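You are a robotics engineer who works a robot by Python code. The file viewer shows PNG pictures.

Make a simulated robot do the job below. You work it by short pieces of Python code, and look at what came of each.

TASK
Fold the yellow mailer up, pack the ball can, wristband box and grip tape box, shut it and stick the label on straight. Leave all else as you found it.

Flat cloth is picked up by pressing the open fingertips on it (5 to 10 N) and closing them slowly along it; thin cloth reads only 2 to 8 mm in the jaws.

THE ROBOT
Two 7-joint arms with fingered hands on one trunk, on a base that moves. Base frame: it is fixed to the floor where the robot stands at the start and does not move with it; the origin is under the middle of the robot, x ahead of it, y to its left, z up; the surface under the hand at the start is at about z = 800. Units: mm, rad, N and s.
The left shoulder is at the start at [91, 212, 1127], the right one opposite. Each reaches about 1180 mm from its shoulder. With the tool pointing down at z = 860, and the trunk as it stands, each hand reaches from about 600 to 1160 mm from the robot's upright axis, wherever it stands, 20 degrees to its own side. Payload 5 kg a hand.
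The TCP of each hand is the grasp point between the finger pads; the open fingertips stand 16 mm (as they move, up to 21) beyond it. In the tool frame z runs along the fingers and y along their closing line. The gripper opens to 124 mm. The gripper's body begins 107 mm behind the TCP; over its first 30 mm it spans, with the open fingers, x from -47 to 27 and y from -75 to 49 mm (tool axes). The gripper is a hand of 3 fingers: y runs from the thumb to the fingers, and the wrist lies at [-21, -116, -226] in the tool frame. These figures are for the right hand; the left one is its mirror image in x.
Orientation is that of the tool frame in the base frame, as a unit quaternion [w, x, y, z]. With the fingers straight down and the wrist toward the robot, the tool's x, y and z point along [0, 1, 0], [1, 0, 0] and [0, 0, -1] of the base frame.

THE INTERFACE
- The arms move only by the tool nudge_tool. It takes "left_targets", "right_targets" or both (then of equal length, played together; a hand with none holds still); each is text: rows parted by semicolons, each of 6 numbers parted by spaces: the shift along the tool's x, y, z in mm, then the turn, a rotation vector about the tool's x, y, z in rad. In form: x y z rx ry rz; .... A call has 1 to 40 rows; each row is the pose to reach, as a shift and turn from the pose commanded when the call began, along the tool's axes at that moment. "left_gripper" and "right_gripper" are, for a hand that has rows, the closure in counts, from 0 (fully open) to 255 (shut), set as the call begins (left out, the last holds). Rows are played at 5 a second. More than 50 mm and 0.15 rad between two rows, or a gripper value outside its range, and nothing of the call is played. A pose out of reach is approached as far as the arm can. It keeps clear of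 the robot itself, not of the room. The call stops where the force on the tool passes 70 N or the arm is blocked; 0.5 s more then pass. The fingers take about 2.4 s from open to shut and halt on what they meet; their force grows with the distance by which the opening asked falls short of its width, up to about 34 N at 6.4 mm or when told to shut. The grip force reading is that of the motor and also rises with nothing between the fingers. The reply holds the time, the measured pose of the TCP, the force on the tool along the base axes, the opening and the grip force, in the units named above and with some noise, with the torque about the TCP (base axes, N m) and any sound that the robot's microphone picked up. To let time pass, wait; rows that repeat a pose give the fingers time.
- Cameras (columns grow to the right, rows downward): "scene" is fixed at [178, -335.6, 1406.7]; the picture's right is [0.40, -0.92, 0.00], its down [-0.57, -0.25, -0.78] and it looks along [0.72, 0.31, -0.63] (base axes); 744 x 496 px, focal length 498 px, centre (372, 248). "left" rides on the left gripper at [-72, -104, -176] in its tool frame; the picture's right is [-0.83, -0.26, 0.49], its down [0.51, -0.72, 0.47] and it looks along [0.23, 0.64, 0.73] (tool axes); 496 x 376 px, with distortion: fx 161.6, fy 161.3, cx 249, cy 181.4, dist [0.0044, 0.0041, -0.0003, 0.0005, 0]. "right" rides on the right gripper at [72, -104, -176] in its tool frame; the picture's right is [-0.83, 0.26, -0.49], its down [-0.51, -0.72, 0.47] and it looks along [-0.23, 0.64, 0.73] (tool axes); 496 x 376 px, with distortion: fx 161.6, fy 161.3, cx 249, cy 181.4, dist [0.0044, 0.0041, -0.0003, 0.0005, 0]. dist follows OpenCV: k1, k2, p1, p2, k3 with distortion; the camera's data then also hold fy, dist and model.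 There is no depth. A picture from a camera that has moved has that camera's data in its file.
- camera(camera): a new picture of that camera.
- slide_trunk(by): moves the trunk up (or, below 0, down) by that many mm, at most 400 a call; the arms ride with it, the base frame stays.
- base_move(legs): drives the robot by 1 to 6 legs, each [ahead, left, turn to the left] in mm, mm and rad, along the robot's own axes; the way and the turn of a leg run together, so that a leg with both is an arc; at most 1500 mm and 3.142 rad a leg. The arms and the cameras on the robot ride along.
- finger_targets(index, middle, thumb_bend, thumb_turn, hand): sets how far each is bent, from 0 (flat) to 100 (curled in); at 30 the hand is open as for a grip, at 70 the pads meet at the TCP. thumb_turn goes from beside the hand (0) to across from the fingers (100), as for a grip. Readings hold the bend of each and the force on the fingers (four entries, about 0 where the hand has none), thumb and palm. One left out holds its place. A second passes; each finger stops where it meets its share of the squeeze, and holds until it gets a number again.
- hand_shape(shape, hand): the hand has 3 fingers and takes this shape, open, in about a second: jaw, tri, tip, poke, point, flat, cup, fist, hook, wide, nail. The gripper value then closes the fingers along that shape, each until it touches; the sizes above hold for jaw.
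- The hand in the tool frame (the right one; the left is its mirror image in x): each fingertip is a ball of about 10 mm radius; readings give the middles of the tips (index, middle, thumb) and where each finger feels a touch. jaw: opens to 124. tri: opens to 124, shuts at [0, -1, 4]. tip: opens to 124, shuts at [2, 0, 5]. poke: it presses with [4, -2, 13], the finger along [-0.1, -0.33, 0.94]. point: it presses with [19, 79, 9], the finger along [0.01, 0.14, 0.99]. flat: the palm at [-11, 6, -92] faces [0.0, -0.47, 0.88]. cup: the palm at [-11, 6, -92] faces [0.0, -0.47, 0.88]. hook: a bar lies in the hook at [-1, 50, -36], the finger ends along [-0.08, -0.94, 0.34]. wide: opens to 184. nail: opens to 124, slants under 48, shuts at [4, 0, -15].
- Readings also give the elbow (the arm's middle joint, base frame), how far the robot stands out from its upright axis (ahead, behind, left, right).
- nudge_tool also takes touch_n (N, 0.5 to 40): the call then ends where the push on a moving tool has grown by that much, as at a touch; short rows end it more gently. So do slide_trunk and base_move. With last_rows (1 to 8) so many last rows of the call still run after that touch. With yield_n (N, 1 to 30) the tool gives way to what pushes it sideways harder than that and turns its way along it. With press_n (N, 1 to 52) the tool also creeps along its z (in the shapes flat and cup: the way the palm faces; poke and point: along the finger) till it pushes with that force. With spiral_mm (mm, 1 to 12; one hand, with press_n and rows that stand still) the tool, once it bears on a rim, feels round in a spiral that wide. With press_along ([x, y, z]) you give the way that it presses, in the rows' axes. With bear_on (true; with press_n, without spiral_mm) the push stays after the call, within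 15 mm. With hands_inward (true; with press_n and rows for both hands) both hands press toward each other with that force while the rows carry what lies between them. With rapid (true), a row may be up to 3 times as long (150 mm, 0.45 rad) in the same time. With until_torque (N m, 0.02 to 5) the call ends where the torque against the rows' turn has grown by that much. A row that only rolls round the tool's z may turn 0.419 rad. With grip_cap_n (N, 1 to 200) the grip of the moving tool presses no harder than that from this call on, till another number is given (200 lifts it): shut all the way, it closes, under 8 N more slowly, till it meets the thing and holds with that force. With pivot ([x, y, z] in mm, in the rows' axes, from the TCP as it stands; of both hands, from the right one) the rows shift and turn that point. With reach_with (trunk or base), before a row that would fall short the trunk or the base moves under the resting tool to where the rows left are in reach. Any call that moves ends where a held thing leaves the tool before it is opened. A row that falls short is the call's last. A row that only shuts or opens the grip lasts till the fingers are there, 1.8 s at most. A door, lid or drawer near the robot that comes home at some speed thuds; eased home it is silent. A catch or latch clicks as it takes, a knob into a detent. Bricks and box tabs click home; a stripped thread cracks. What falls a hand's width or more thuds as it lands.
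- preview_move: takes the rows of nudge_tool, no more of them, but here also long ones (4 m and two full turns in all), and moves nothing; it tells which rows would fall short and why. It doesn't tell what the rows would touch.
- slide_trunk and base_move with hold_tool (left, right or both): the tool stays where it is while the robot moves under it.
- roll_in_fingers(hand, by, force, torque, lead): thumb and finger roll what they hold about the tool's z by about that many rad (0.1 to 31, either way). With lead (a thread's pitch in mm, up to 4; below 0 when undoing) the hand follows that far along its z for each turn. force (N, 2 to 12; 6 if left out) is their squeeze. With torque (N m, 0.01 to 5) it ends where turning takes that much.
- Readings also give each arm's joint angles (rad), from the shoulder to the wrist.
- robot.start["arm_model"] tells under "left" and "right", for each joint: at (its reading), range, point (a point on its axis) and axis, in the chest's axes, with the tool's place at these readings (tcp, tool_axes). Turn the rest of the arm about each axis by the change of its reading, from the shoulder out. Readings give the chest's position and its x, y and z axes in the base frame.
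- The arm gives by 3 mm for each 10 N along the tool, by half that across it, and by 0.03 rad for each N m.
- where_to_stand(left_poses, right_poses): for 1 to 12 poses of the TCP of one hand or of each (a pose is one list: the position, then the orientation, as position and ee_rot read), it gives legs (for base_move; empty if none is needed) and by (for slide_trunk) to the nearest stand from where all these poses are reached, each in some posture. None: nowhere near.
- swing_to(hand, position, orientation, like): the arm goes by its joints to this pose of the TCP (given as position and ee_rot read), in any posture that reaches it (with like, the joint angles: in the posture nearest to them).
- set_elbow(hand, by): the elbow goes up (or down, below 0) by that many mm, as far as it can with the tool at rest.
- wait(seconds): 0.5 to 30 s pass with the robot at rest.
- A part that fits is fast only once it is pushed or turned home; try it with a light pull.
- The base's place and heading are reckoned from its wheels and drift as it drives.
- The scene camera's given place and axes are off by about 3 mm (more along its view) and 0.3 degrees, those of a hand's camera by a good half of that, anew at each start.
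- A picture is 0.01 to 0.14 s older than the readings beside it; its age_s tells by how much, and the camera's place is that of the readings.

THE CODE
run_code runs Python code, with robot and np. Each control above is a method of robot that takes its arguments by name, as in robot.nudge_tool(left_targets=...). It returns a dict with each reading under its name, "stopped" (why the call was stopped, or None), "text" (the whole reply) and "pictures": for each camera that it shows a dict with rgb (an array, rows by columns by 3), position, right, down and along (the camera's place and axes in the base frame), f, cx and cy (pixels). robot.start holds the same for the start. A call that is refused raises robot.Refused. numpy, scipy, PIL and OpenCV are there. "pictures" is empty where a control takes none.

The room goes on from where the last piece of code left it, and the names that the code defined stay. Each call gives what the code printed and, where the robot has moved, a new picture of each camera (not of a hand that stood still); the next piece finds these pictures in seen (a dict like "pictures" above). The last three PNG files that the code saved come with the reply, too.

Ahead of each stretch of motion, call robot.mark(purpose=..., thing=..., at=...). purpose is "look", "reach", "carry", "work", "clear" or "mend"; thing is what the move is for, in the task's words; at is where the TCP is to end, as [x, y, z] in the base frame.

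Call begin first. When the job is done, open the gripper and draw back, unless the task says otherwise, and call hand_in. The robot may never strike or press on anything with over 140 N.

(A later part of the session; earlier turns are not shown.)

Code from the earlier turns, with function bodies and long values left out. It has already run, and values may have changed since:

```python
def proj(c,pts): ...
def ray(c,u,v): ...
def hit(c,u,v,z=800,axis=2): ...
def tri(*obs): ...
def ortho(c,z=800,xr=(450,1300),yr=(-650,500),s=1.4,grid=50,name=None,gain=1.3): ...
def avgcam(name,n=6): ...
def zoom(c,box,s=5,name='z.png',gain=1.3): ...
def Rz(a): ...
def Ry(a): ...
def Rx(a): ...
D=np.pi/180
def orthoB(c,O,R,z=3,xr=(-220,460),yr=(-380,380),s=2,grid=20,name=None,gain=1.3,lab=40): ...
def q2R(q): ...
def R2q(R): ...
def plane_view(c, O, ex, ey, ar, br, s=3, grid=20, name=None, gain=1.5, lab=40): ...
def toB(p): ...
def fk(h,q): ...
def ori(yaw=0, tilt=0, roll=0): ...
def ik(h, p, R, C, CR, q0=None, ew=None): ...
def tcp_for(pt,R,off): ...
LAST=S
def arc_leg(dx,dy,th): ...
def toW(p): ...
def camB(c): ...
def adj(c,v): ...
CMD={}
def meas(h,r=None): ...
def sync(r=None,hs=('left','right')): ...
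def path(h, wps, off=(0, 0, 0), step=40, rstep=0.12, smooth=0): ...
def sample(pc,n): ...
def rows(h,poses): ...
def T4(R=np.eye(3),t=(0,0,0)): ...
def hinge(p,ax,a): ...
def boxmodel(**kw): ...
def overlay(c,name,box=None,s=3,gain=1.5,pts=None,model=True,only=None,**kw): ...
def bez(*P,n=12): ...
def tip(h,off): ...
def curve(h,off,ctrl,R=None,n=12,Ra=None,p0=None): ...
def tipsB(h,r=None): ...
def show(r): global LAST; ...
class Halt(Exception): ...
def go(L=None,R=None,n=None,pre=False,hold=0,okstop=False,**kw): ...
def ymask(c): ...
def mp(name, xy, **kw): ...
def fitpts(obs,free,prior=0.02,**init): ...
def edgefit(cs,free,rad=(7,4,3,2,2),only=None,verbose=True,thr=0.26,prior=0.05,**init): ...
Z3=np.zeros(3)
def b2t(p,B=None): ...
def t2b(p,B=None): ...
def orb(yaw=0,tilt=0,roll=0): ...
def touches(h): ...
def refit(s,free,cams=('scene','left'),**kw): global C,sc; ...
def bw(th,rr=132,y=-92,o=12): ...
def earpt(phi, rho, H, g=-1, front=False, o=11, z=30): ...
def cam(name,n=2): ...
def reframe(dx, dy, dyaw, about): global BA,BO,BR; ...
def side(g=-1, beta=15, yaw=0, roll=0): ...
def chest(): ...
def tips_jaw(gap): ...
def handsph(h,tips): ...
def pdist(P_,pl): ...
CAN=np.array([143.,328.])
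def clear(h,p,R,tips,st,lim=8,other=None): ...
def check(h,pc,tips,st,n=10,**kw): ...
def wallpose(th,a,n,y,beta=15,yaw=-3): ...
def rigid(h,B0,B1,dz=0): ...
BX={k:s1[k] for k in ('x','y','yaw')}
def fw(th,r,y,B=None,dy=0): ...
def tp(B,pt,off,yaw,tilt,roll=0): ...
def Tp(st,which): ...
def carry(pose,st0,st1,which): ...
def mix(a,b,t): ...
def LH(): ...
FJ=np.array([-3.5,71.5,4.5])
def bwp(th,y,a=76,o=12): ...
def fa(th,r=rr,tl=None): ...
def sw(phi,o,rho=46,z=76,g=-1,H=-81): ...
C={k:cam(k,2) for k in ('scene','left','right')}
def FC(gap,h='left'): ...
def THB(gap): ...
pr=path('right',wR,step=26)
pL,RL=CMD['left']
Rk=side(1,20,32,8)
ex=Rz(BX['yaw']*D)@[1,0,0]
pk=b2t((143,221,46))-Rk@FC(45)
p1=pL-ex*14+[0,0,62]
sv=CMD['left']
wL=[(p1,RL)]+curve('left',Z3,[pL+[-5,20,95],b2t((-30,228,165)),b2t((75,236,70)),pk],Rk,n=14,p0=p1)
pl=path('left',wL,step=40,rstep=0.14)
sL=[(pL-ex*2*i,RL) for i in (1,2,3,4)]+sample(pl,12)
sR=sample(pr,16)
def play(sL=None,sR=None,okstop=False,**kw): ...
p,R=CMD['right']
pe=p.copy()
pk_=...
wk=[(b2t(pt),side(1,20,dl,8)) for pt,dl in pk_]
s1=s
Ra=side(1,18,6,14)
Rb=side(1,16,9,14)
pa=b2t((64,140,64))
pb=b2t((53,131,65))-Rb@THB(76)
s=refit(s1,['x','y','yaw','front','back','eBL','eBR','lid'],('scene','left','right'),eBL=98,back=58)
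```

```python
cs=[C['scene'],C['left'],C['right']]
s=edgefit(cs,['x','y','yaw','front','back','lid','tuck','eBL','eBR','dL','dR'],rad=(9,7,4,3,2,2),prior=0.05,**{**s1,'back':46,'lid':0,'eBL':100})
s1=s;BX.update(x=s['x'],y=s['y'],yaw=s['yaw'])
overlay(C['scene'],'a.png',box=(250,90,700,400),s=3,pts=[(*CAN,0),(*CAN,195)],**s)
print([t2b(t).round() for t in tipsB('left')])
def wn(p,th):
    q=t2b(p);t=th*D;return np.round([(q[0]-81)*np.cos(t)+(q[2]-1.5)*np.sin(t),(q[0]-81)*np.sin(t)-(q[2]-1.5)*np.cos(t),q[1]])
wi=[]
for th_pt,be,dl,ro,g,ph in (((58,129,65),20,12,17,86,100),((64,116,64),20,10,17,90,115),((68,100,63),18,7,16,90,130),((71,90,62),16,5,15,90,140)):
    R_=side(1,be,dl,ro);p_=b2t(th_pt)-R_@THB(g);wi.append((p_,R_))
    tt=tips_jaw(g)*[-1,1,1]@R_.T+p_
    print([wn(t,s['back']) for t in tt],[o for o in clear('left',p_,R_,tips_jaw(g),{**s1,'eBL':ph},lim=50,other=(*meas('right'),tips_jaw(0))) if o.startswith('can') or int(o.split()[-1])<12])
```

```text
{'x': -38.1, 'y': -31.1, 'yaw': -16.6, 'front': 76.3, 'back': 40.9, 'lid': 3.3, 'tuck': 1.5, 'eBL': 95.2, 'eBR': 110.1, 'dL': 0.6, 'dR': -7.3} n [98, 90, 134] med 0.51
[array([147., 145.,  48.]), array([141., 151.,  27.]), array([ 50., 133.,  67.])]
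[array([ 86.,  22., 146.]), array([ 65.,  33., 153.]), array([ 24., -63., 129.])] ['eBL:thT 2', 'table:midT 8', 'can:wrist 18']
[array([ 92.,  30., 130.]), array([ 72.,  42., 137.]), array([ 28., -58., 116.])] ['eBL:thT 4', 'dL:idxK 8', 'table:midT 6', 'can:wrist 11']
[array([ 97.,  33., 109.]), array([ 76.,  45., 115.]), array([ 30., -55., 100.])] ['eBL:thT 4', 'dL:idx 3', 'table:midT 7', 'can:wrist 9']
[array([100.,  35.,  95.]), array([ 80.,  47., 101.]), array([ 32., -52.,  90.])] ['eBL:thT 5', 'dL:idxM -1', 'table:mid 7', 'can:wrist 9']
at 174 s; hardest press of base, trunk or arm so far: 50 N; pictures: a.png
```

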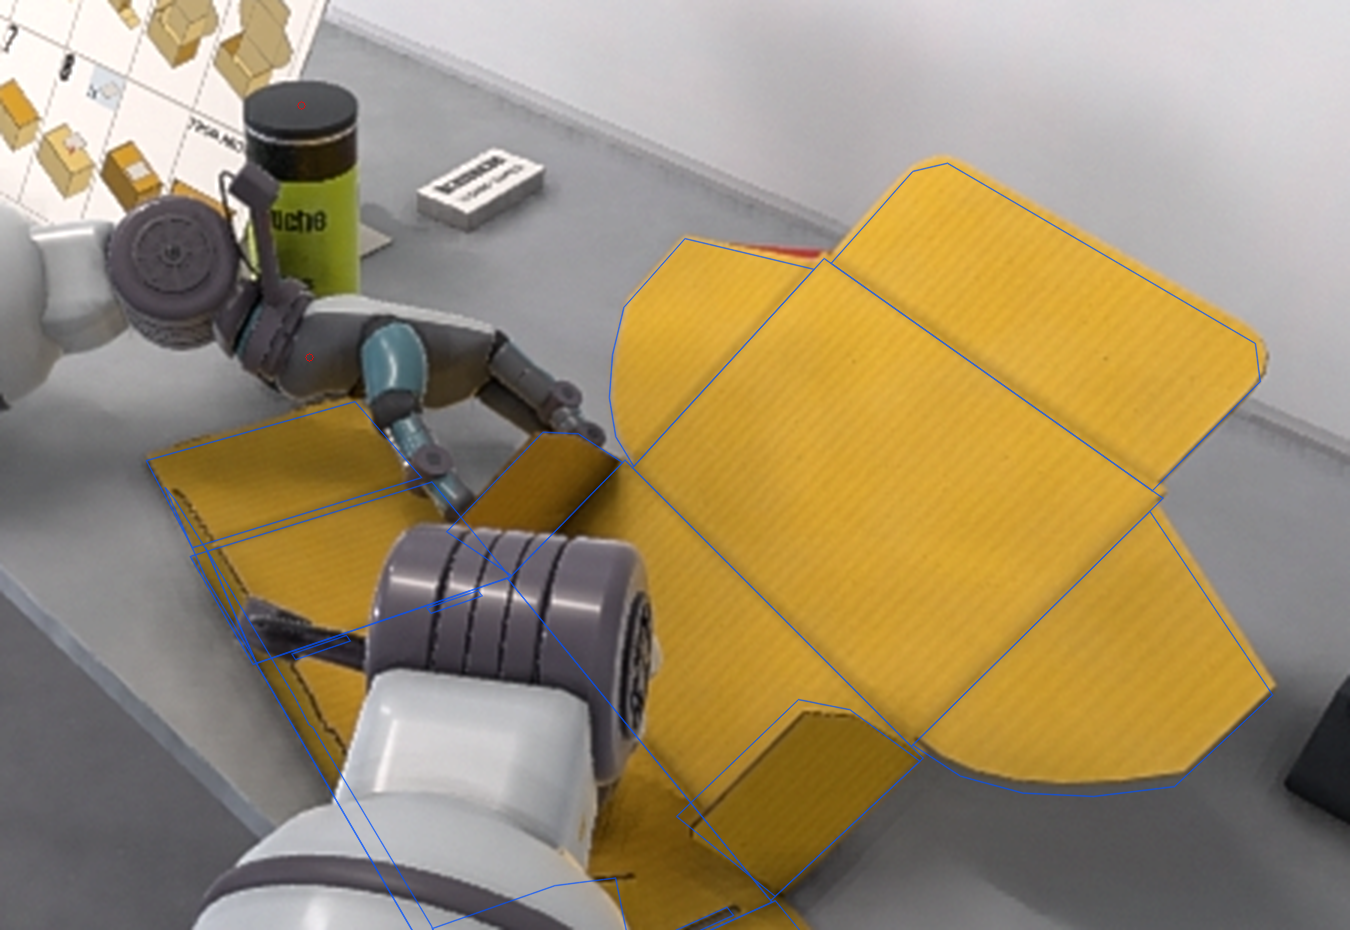

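```python
wi=[]
for th_pt,be,dl,ro,g,ph in (((58,129,65),20,12,17,86,100),((61,113,65),20,11,17,86,115),((59,99,65),19,8,16,86,130),((54,92,64),17,6,13,86,140)):
    R_=side(1,be,dl,ro);p_=b2t(th_pt)-R_@THB(g);wi.append((p_,R_))
    tt=tips_jaw(g)*[-1,1,1]@R_.T+p_
    print([wn(t,s['back']).tolist() for t in tt],[o for o in clear('left',p_,R_,tips_jaw(g),{**s1,'eBL':ph},lim=50) if o.startswith('can') or int(o.split()[-1])<8])
pf=b2t((79,99,56));Rf=side(1,15,2,0)
robot.mark(purpose='reach',thing='left back ear and back wall of the yellow mailer',at=toW(pf).tolist())
r=go(L=path('left',wi,step=11),left_gripper=78)
print([t2b(t).round() for t in tipsB('left')])
s=refit(s1,['x','y','yaw','back','eBL','lid'],('scene','left','right'),eBL=130,back=45)
overlay(C['left'],'b.png',box=(130,60,400,320),s=4,**s);overlay(C['right'],'c.png',box=(130,0,400,200),s=4,**s)
```

```text
[[86.0, 22.0, 146.0], [65.0, 33.0, 153.0], [24.0, -63.0, 129.0]] ['eBL:thT 2', 'can:wrist 18']
[[88.0, 24.0, 128.0], [68.0, 35.0, 135.0], [26.0, -61.0, 113.0]] ['eBL:thT 2', 'dL:idxK 6', 'can:wrist 20']
[[89.0, 22.0, 109.0], [69.0, 34.0, 116.0], [25.0, -62.0, 99.0]] ['back:idx 4', 'eBL:idx 4', 'dL:idxK -3', 'can:wrist 21']
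[[89.0, 16.0, 99.0], [70.0, 30.0, 105.0], [21.0, -65.0, 92.0]] ['back:idx -2', 'lid:idx -1', 'eBL:idx -1', 'dL:idxK -10', 'can:wrist 25']
t=175.8 stop=None
 left: B[91.7 38.  51.6] F[0.8 1.  0.2] gap 85.8 g 0.1 elb[-340.  519.  128.] ff[0.0, 0.0, 0.1, 0.0, 0.7, 0.1] tips[[141, 21, 46], [138, 29, 23], [38, 44, 63]]
 right: B[-52.3 -73.5  19.7] F[ 3.   0.4 17.2] gap 4.0 g 0.2 elb[-542. -334.  178.] ff[0.4, 0.0, 0.1, 0.0, 17.3, 0.0] tips[[-45, -61, 15], [-37, -85, 16], [-64, -78, 17]]
   left_touch [None, None, [-0.4, -50.6, 12.6]]
   right_still pressing with 18
   right_touch [[14.3, 11.7, 16.0], None, [4.2, -16.8, 15.7]]
[array([157., 102.,  46.]), array([151., 108.,  23.]), array([51., 94., 63.])]
{'x': -38.3, 'y': -32.1, 'yaw': -16.8, 'back': 41.1, 'eBL': 122.2, 'lid': 4.9} n [109, 46, 165] med 0.51
at 176 s; hardest press of base, trunk or arm so far: 50 N; pictures: scene, left, b.png, c.png
```

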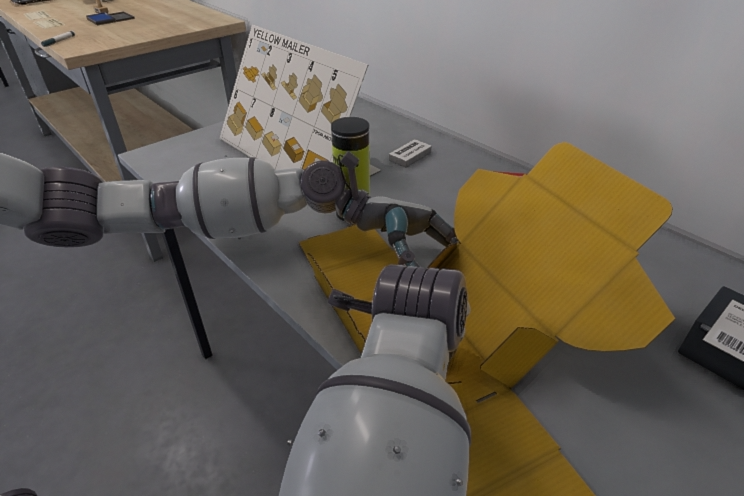

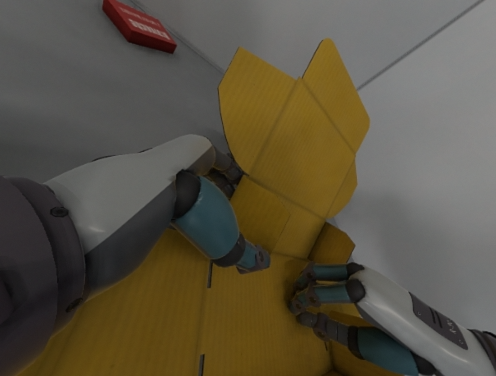

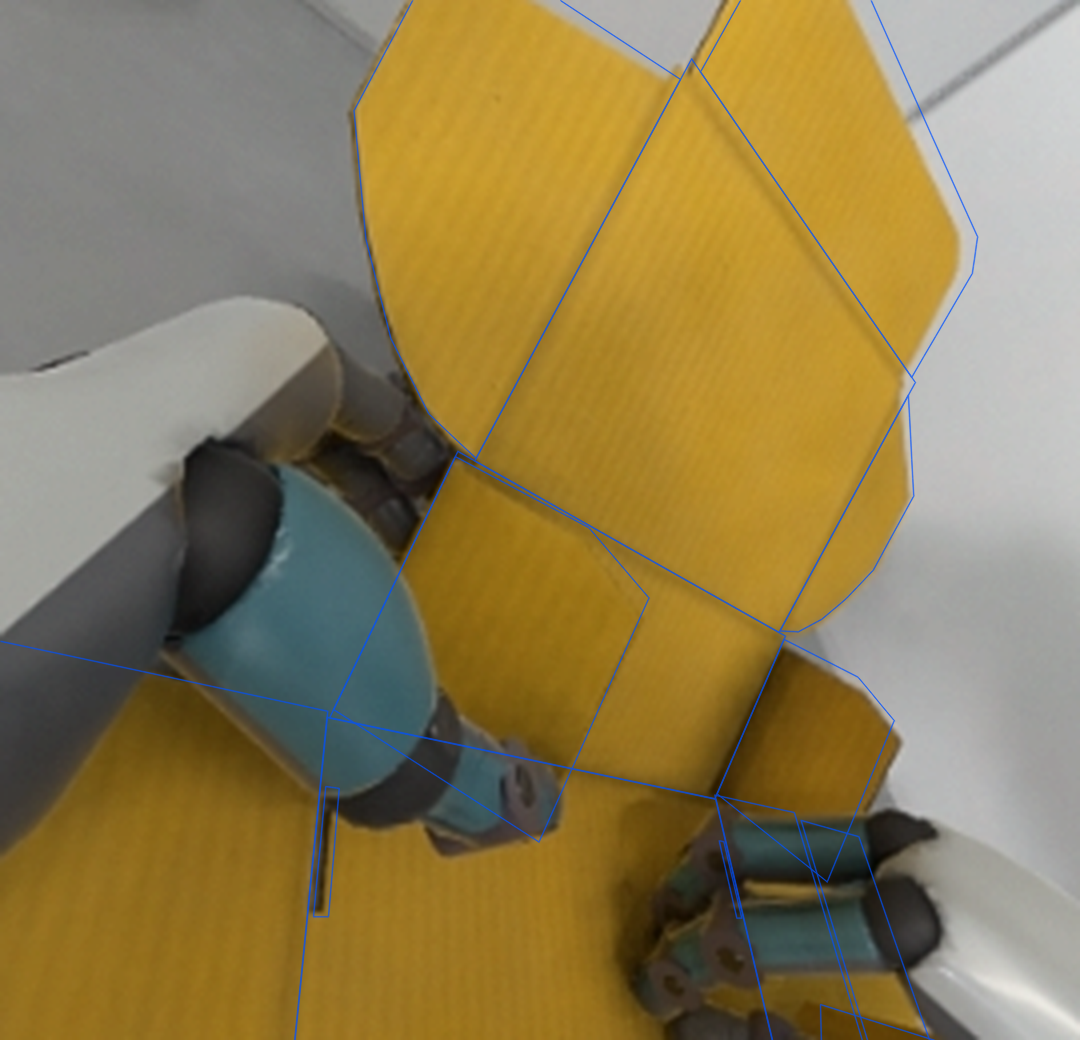

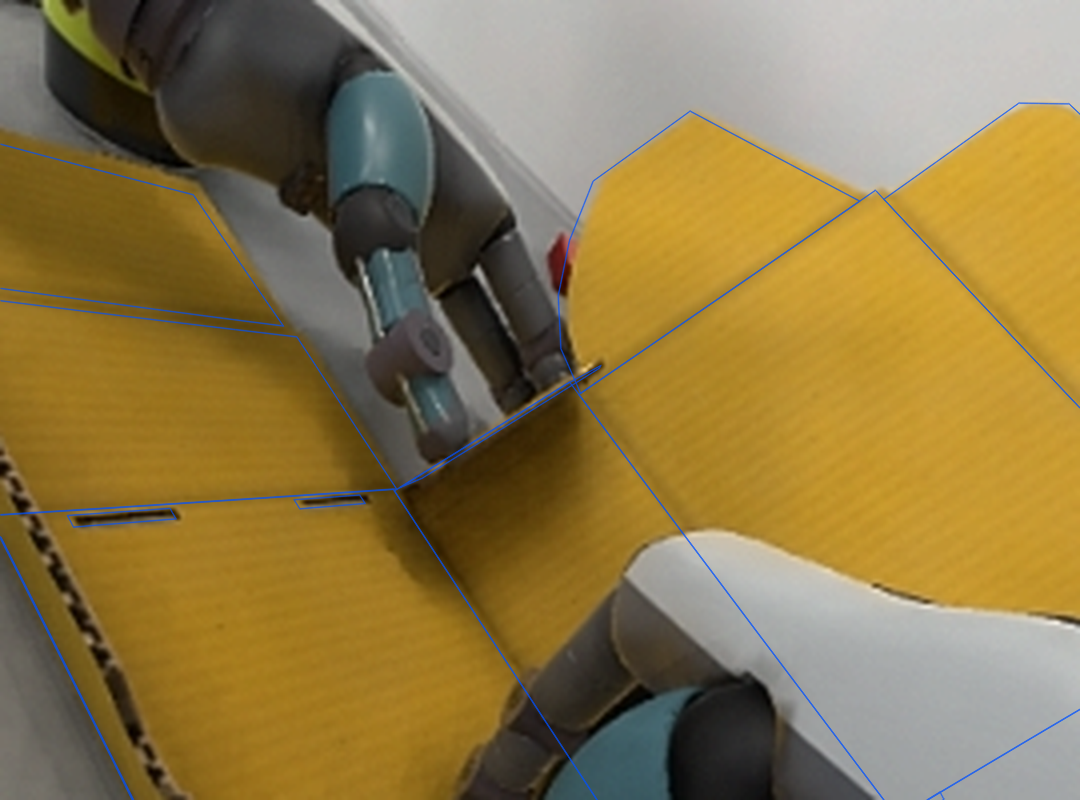

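```python
s1=s;BX.update(x=s['x'],y=s['y'],yaw=s['yaw'])
print(t2b(CMD['left'][0]).round())
R_=side(1,16,4,15)
w=[(b2t((108,100,53)),side(1,17,6,14)),(b2t((103,98,54)),R_),(b2t((97,98,54)),R_)]
robot.mark(purpose='work',thing='left back ear and back wall of the yellow mailer',at=toW(w[-1][0]).tolist())
r=go(L=path('left',w),n=9,hold=3,left_gripper=255)
print([t2b(t).round() for t in tipsB('left')],r['left_bend'])
s=refit(s1,['x','y','yaw','back','lid'],('scene','left','right'),eBL=172,back=72)
overlay(C['left'],'b.png',box=(130,60,400,320),s=4,**s);overlay(C['right'],'c.png',box=(130,0,400,200),s=4,**s)
```

```text
[105. 106.  54.]
t=178.7 stop=None
 left: B[84.  32.7 53.1] F[ 1.9 -0.1  0. ] gap 32.7 g 13.1 elb[-337.  514.  125.] ff[0.1, 2.4, 0.0, 0.0, 1.2, 0.1] tips[[107, 21, 52], [97, 30, 32], [60, 36, 59]]
 right: B[-53.6 -75.1  18.8] F[ 1.5  0.9 17.5] gap 4.2 g 0.1 elb[-545. -330.  179.] ff[0.8, 0.0, 0.1, 0.1, 17.3, 0.1] tips[[-47, -64, 14], [-38, -86, 15], [-65, -79, 16]]
   left_mean force [1.04, -0.22, -0.1]
   left_touch [None, [12.5, 10.6, 2.2], [-0.6, -18.2, 9.2]]
   right_mean force [1.73, -0.6, 17.47]
   right_still pressing with 18
   right_touch [[13.7, 10.8, 15.9], None, [4.1, -17.1, 16.1]]
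[array([124.,  93.,  52.]), array([112.,  98.,  32.]), array([74., 94., 59.])] [61.0, 65.0, 58.0, 100.0]
{'x': -38.1, 'y': -28.8, 'yaw': -16.9, 'back': 63.3, 'lid': 14.5} n [86, 33, 116] med 0.54
at 179 s; hardest press of base, trunk or arm so far: 50 N; pictures: scene, left, b.png, c.png
```

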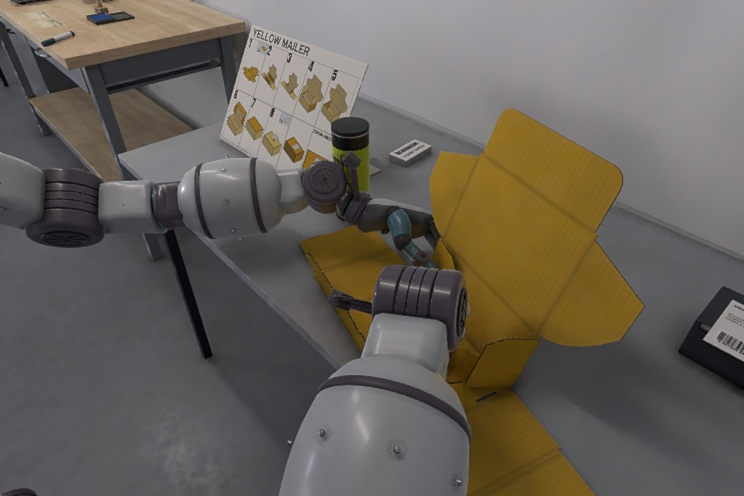

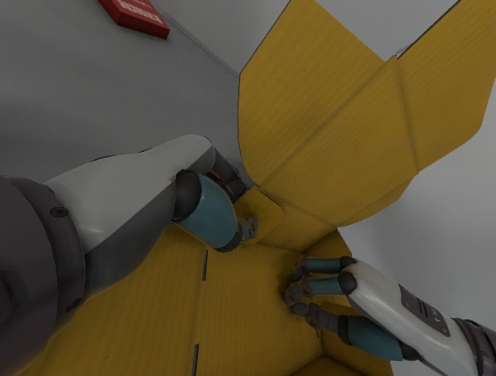

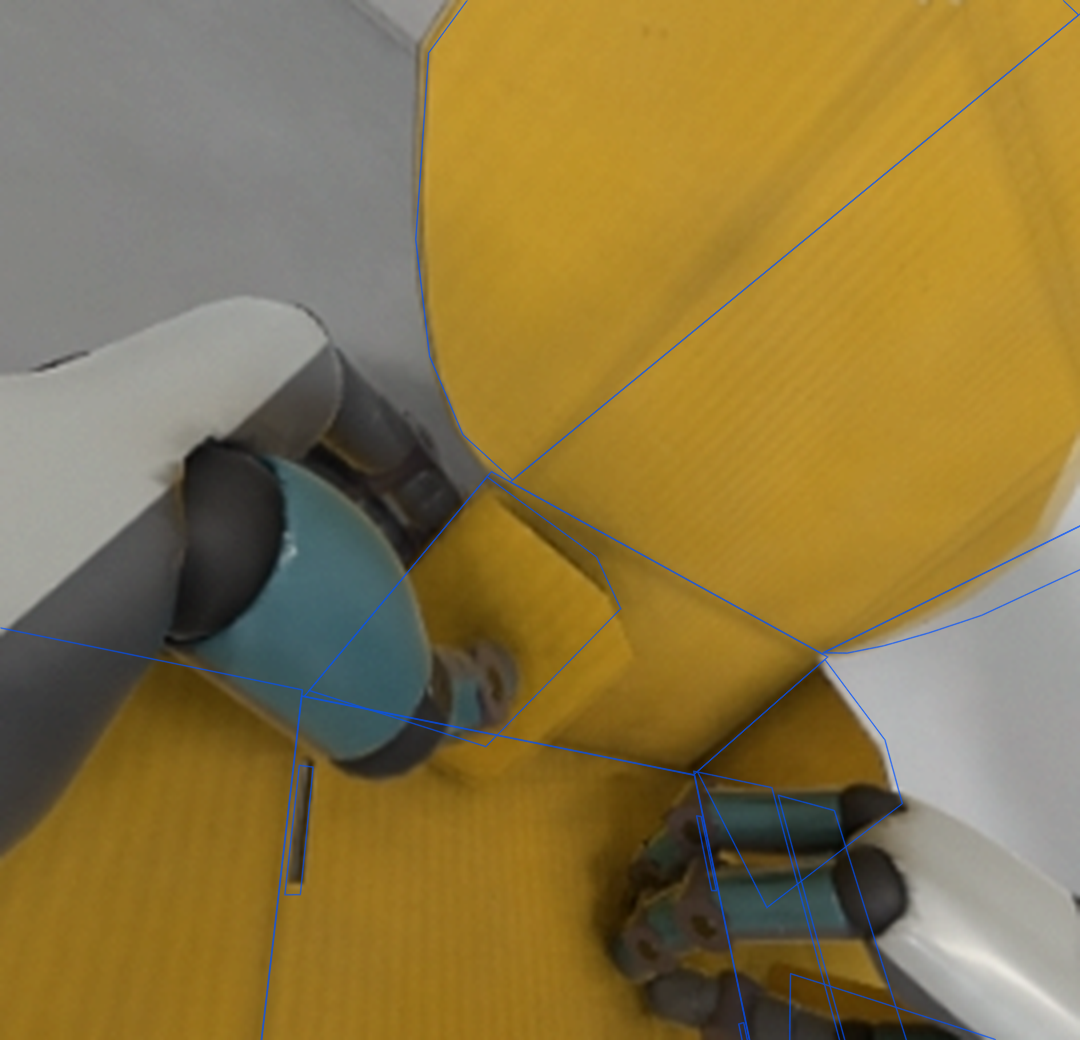

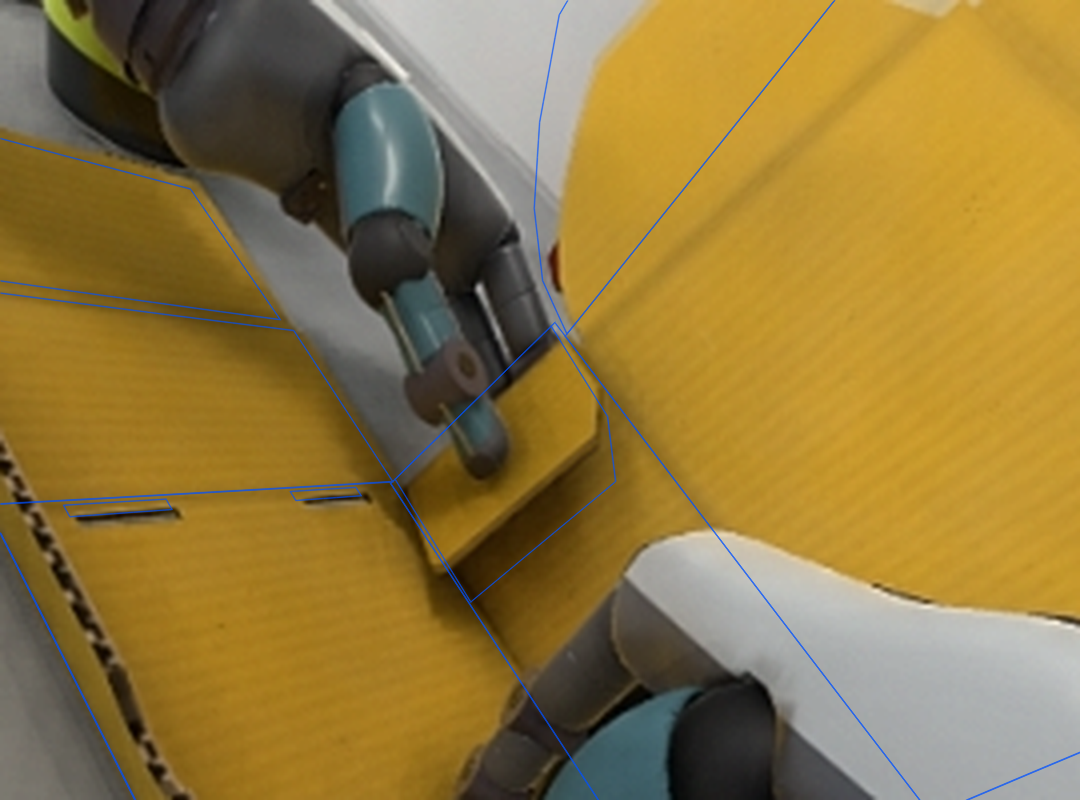

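```python
w=[(b2t((92,98,54)),side(1,16,3,10)),(b2t((80,98,54)),side(1,15,1,0))]
robot.mark(purpose='work',thing='back wall of the yellow mailer',at=toW(w[-1][0]).tolist())
r=go(L=path('left',w),n=7,hold=2)
print([t2b(t).round() for t in tipsB('left')],r['left_bend'])
s=refit(s1,['x','y','yaw','back','lid','tuck','eBR','front','eFR'],('scene','left','right'),eBL=174,back=88,lid=0)
overlay(C['left'],'b.png',s=2,**s);overlay(C['right'],'c.png',s=2,**s)
```

```text
t=181.6 stop=None
 left: B[68.  39.6 53.4] F[4.8 0.9 2.6] gap 7.0 g 33.6 elb[-371.  501.   97.] ff[13.3, 17.9, 0.0, 0.0, 26.9, 0.0] tips[[75, 34, 62], [75, 35, 38], [55, 41, 55]]
 right: B[-53.9 -75.   18.9] F[ 0.6 -0.8 18.4] gap 3.6 g 0.1 elb[-542. -334.  180.] ff[1.7, 0.0, 0.2, 0.1, 16.6, 0.0] tips[[-46, -64, 13], [-39, -86, 15], [-66, -79, 15]]
   left_mean force [4.9, -1.18, 3.69]
   left_touch [[-8.1, 1.6, 1.2], [13.4, 1.3, 4.9], [-2.1, -5.6, 2.6]]
   right_mean force [0.44, -0.32, 18.3]
   right_still pressing with 18
   right_touch [[13.7, 11.7, 15.8], None, [4.0, -16.3, 15.8]]
[array([90., 96., 62.]), array([89., 97., 38.]), array([68., 97., 55.])] [71.0, 70.0, 66.0, 100.0]
{'x': -39.7, 'y': -32.5, 'yaw': -16.5, 'back': 86.4, 'lid': 2.1, 'tuck': -0.5, 'eBR': 113.1, 'front': 76.3, 'eFR': 83.4} n [115, 57, 129] med 0.56
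at 182 s; hardest press of base, trunk or arm so far: 50 N; pictures: scene, left, b.png, c.png
```

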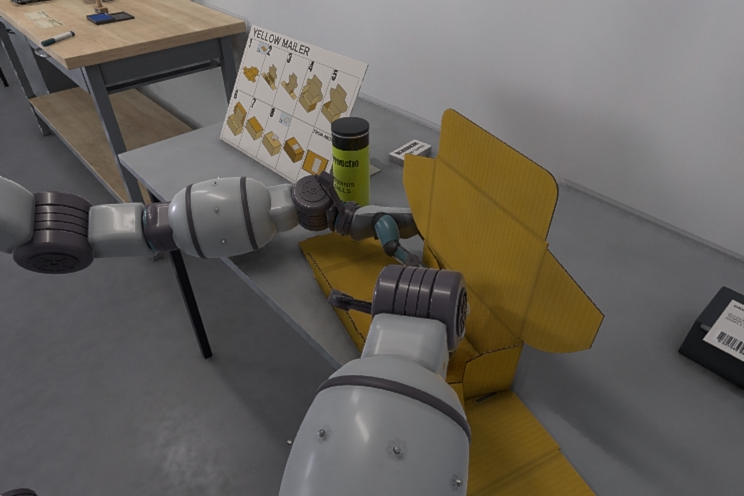

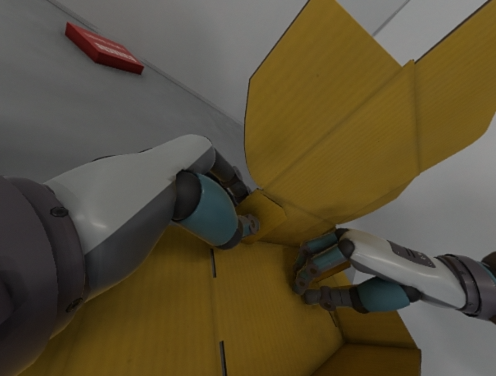

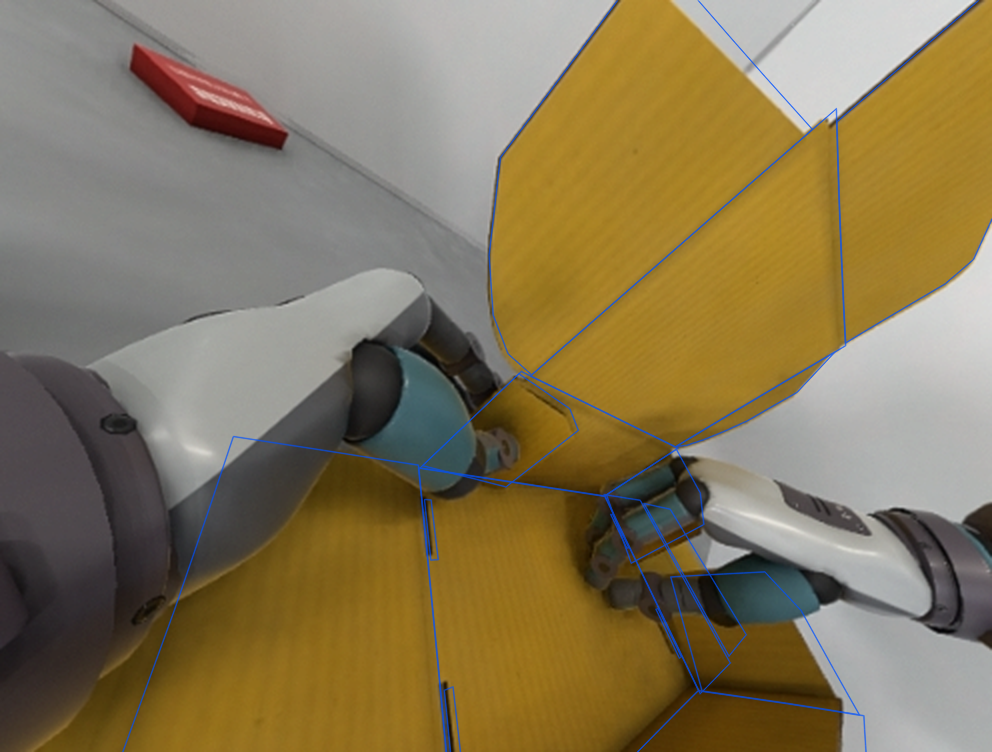

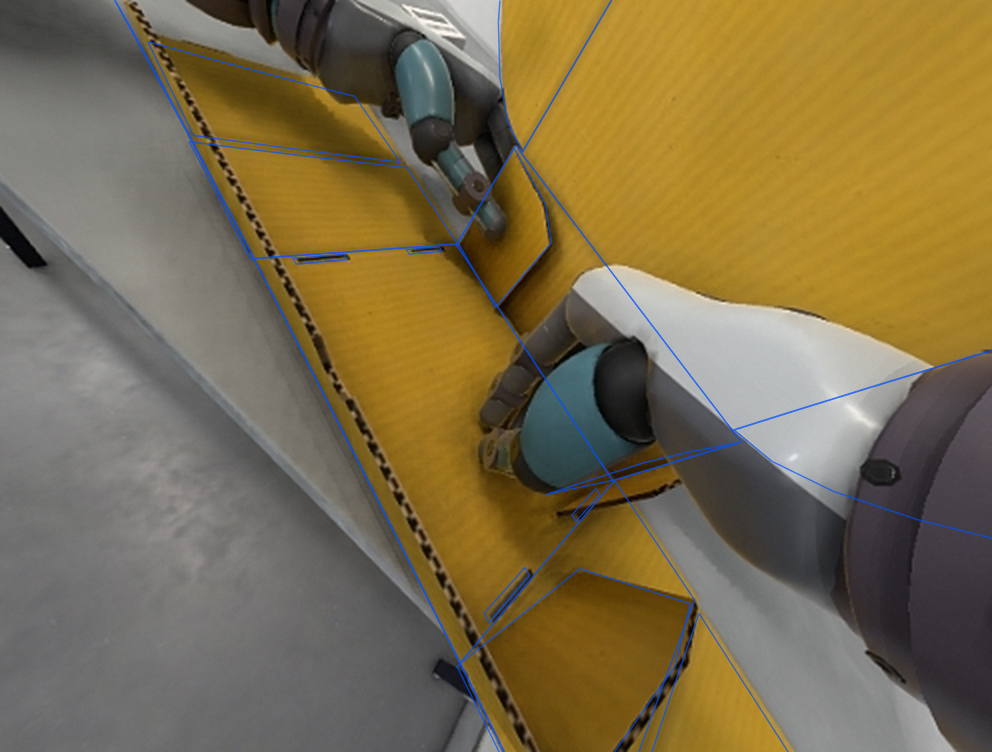

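```python
s1={**s,'eBR':104,'front':79};BX.update(x=s['x'],y=s['y'],yaw=s['yaw'])
p,R=CMD['left'];pe=p+[0,0,-3]
robot.mark(purpose='work',thing='back wall of the yellow mailer',at=toW(pe).tolist())
r=go(L=path('left',[(pe,R)]),n=1,hold=3,press_n=15,bear_on=True,press_along=(R.T@[0,0,-1]).round(3).tolist())
print([t2b(t).round() for t in tipsB('left')])
s=refit(s1,['x','y','yaw','back','lid','tuck','eBR','front','eFR','dR'],('scene','left','right'))
s1=s;BX.update(x=s['x'],y=s['y'],yaw=s['yaw'])
for pt in ((-76,-330,0),(-20,-330,0),(-79,-235,0),(-45,-305,0)): print(pt,b2t(pt).round())
print(chest()[0].round())
```

```text
t=182.9 stop=None
 left: B[69.1 41.3 52. ] F[ 5.4  1.1 14.2] gap 7.0 g 34.1 elb[-372.  496.   97.] ff[15.4, 16.9, 0.0, 0.0, 27.7, 0.0] tips[[77, 34, 60], [76, 37, 36], [57, 42, 55]]
 right: B[-54.2 -75.1  18.9] F[ 3.  -0.9 18.8] gap 3.3 g 0.1 elb[-547. -332.  180.] ff[4.9, 0.0, 0.1, 0.0, 13.6, 0.0] tips[[-46, -64, 14], [-39, -86, 15], [-66, -79, 16]]
   left_mean force [5.36, -1.79, 15.41]
   left_still pressing with 15
   left_touch [[-8.5, 1.9, 1.7], [14.2, 1.7, 5.9], [-3.1, -5.2, 3.0]]
   right_mean force [1.61, -1.35, 17.59]
   right_still pressing with 18
   right_touch [[13.7, 12.0, 16.1], None, [3.8, -17.3, 16.5]]
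  off by left [2.5 2.7 1. ]
[array([92., 97., 60.]), array([92., 99., 36.]), array([71., 99., 55.])]
{'x': -39.3, 'y': -33.2, 'yaw': -16.4, 'back': 86.1, 'lid': 1.9, 'tuck': -1.4, 'eBR': 101.4, 'front': 75.9, 'eFR': 82.6, 'dR': -5.9} n [116, 54, 123] med 0.5
(-76, -330, 0) [-205. -328.    0.]
(-20, -330, 0) [-152. -344.    0.]
(-79, -235, 0) [-181. -236.    0.]
(-45, -305, 0) [-169. -313.    0.]
[-684.  236.  484.]
at 183 s; hardest press of base, trunk or arm so far: 50 N; pictures: scene
```

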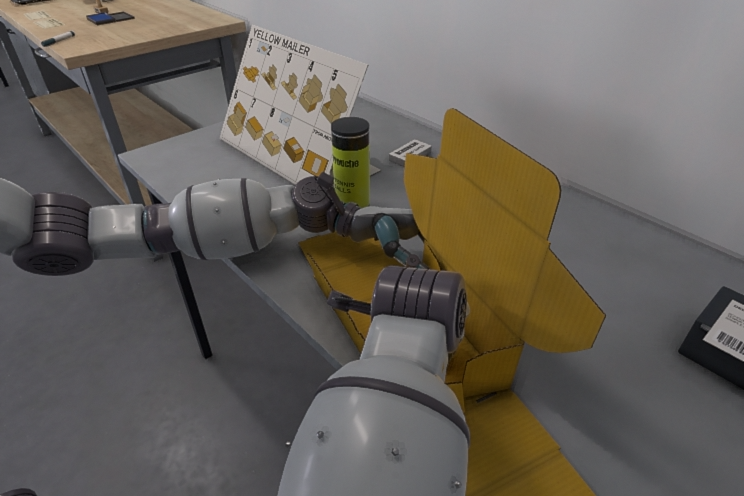

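```python
sync(None,['right'])
pR,RR=CMD['right'];Ru=orb(15,65)
pu0=b2t((-112,-312,-25))-Ru@FJ;pu1=b2t((-47,-299,-25))-Ru@FJ
pa=b2t((-15,-52,135))
sv=CMD['right']
wR=[(b2t((-8,-47,70)),RR),(pa,RR)]+curve('right',Z3,[b2t((-30,-130,175)),b2t((-170,-300,150)),pu0+[-35,0,60],pu0],Ru,n=16,p0=pa)
pr=path('right',wR+[(pu1,Ru)],step=45,rstep=0.14);n=int(np.ceil(pr[1][-1]));print(n)
for i,(p_,R_) in enumerate(sample(pr,n)):
    o=clear('right',p_,R_,tips_jaw(min(124,10*(i+1))),s1,lim=14,other=LH())
    if o: print(i,t2b(p_).round(),o)
go(R=pr,pre=True)
def sidept(al,x,r=172,o=15,g=-1):
    a=al*D;return b2t((x,g*(127+r*np.cos(a)+o*np.sin(a)),1.5+r*np.sin(a)-o*np.cos(a)))
def rollpt(ps,x,r=74,o=14,g=-1):
    a=ps*D;return b2t((x,g*(124-r*np.sin(a)+o*np.cos(a)),104+r*np.cos(a)+o*np.sin(a)))
rs=[(0,-45,15,65),(15,-38,17,66),(30,-25,22,65),(45,-10,28,62),(60,5,34,58),(75,20,40,54),(88,30,45,50)]
for al,x,yw,tl in rs:
    R_=orb(yw,tl);print(al,clear('right',sidept(al,x,o=15+6*(al/88)**2)-R_@FJ,R_,tips_jaw(124),{**s1,'sR':al},lim=8,other=LH()))
for ps,x,yw,tl,g in ((15,30,50,45,110),(30,28,57,40,100),(45,24,64,37,90),(60,18,72,33,80),(75,10,79,29,78),(90,3,86,25,78),(120,0,90,12,68),(150,0,90,0,44)):
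    R_=orb(yw,tl);p_=rollpt(ps,x,o=16)-R_@FC(g,'right');print(ps,t2b(p_+R_@THB(g)).round(),clear('right',p_,R_,tips_jaw(g),{**s1,'sR':90,'iR':ps,'eFR':92},lim=8,other=LH()))
```

```text
15
13 [-123. -313.  -88.] ['iR:mid 13']
14 [ -81. -304.  -88.] ['iR:midK -10']
15 every row is in reach
0 ['iR:mid -12']
15 ['iR:mid -13']
30 ['iR:idxK -14']
45 ['iR:idxK -9']
60 ['iR:idx -4']
75 ['iR:idxT -1']
88 ['iR:idxT 1']
15 [ -33. -189.   89.] ['iR:idxT -7']
30 [ -26. -177.  100.] ['iR:idxT -5']
45 [ -18. -161.  103.] ['iR:idxT -3']
60 [ -12. -148.  102.] ['iR:idxT -2']
75 [ -10. -141.   93.] ['sR:thT 3', 'iR:idxT -0']
90 [  -7. -139.   80.] ['sR:thT 1', 'iR:idxT 1']
120 [  -4. -138.   65.] ['sR:thT -0', 'iR:idxT 1']
150 [  -4. -137.   50.] ['eFR:thT 5', 'sR:thT -1', 'iR:midT 1']
at 183 s; hardest press of base, trunk or arm so far: 50 N; pictures: scene
```

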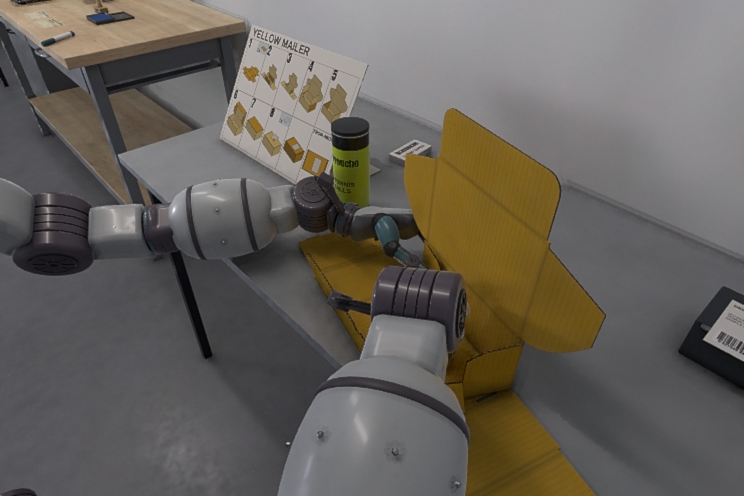

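```python
Ru=orb(16,86)
pu0=b2t((-105,-312,-27))-Ru@FJ;pu1=b2t((-46,-297,-27))-Ru@FJ
wR=[(b2t((-8,-47,70)),RR),(pa,RR)]+curve('right',Z3,[b2t((-30,-130,175)),b2t((-170,-300,150)),pu0+[-35,0,70],pu0],Ru,n=16,p0=pa)
pr=path('right',wR+[(pu1,Ru)],step=45,rstep=0.14);n=int(np.ceil(pr[1][-1]));print(n)
for i,(p_,R_) in enumerate(sample(pr,n)):
    o=clear('right',p_,R_,tips_jaw(min(124,10*(i+1))),s1,lim=14,other=LH())
    if o: print(i,t2b(p_).round(),o)
rs=[(0,-46,16,86),(12,-46,18,87),(25,-44,23,86),(38,-38,29,82),(50,-25,34,75),(62,-5,38,67),(75,15,42,58),(88,28,46,50)]
wS=[]
q=LAST['right_joint angles']
for al,x,yw,tl in rs:
    R_=orb(yw,tl);p_=sidept(al,x,r=171,o=18+3*(al/88)**2)-R_@FJ;wS.append((p_,R_));q,e,pts=ik('right',p_,R_,*chest(),q)
    print(al,clear('right',p_,R_,tips_jaw(124),{**s1,'sR':al},lim=8,other=LH()),q.round(2),pts[3].round())
go(R=path('right',wR+[(pu1,Ru)]+wS,step=60,rstep=0.2),pre=True)
```

```text
15
14 [ -56. -296.  -98.] ['iR:midK 1', 'table:idxT 13']
0 ['iR:mid -7'] [ 0.13  0.59 -0.07  1.24  0.53  1.18  0.15] [-751. -241.   84.]
12 ['iR:mid -3'] [ 0.09  0.63 -0.05  1.32  0.54  1.15  0.16] [-762. -256.   98.]
25 ['iR:idx -0'] [ 0.05  0.71 -0.04  1.42  0.55  1.1   0.2 ] [-772. -285.  124.]
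38 ['iR:idx -0'] [-0.01  0.81 -0.03  1.53  0.56  1.01  0.26] [-778. -321.  161.]
50 ['iR:idxT -0'] [-0.07  0.93 -0.    1.65  0.59  0.86  0.3 ] [-777. -359.  208.]
62 ['iR:idxT -1'] [-0.11  1.06  0.03  1.74  0.62  0.7   0.35] [-763. -392.  257.]
75 ['iR:idxT -0'] [-0.13  1.21  0.04  1.82  0.66  0.53  0.41] [-734. -422.  312.]
88 ['iR:idxT 1'] [-0.07  1.35 -0.02  1.88  0.67  0.41  0.48] [-695. -442.  365.]
16 every row is in reach
at 183 s; hardest press of base, trunk or arm so far: 50 N; pictures: scene
```

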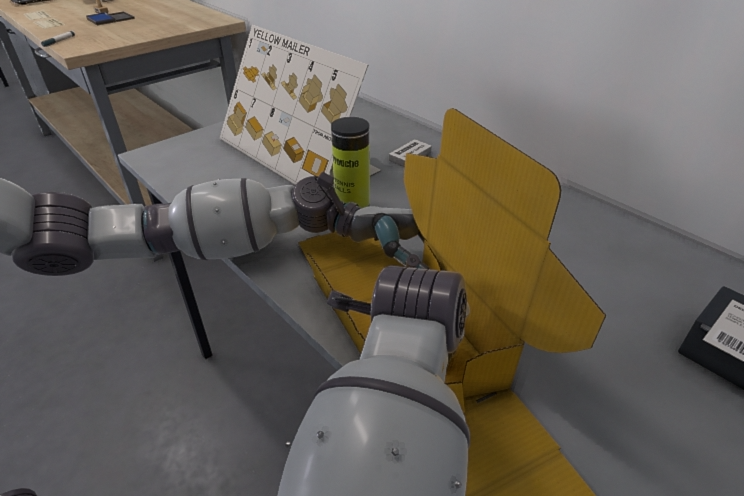

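```python
pu0=b2t((-105,-312,-33))-Ru@FJ;pu1=b2t((-46,-297,-33))-Ru@FJ
wR=[(b2t((-8,-47,70)),RR),(pa,RR)]+curve('right',Z3,[b2t((-30,-130,175)),b2t((-170,-300,150)),pu0+[-40,0,70],pu0],Ru,n=16,p0=pa)
robot.mark(purpose='reach',thing='right side wall of the yellow mailer',at=toW(pu1).tolist())
r=go(R=path('right',wR+[(pu1,Ru)],step=42,rstep=0.13),right_gripper=0)
s=refit(s1,['x','y','yaw','back','lid','eBR','front','eFR','sR','iR'],('scene','left','right'))
print([t2b(t).round() for t in tipsB('right')])
overlay(C['scene'],'a.png',box=(250,90,700,496),s=3,**s);overlay(C['right'],'c.png',s=2,**s)
```

```text
t=187.8 stop=None
 left: B[69.5 37.6 45.9] F[ 4.3 -2.  14.6] gap 5.4 g 34.3 elb[-368.  497.   95.] ff[19.2, 8.2, 0.0, 0.0, 26.7, 0.0] tips[[79, 29, 54], [73, 36, 28], [59, 38, 53]]
 right: B[-176.3 -301.2 -113.3] F[-0.4 -0.1 -0.3] gap 116.8 g 0.1 elb[-735. -233.   76.] ff[0.0, 0.1, 0.1, 0.1, 0.0, 0.0] tips[[-167, -293, -45], [-166, -317, -41], [-180, -301, -186]]
   left_still pressing with 15
   left_touch [[-11.6, 6.0, 3.0], [15.2, -1.2, 4.3], [-6.2, -2.8, 3.0]]
  off by right [ 0.4  0.4 -9.3]
{'x': -46.2, 'y': -35.0, 'yaw': -14.0, 'back': 88.8, 'lid': -9.9, 'eBR': 95.9, 'front': 76.9, 'eFR': 78.2, 'sR': 2.7, 'iR': -6.0} n [104, 42, 49] med 0.35
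[array([ -49., -285.,  -45.]), array([ -41., -308.,  -41.]), array([ -59., -297., -186.])]
at 189 s; hardest press of base, trunk or arm so far: 50 N; pictures: scene, right, left, a.png, c.png
```

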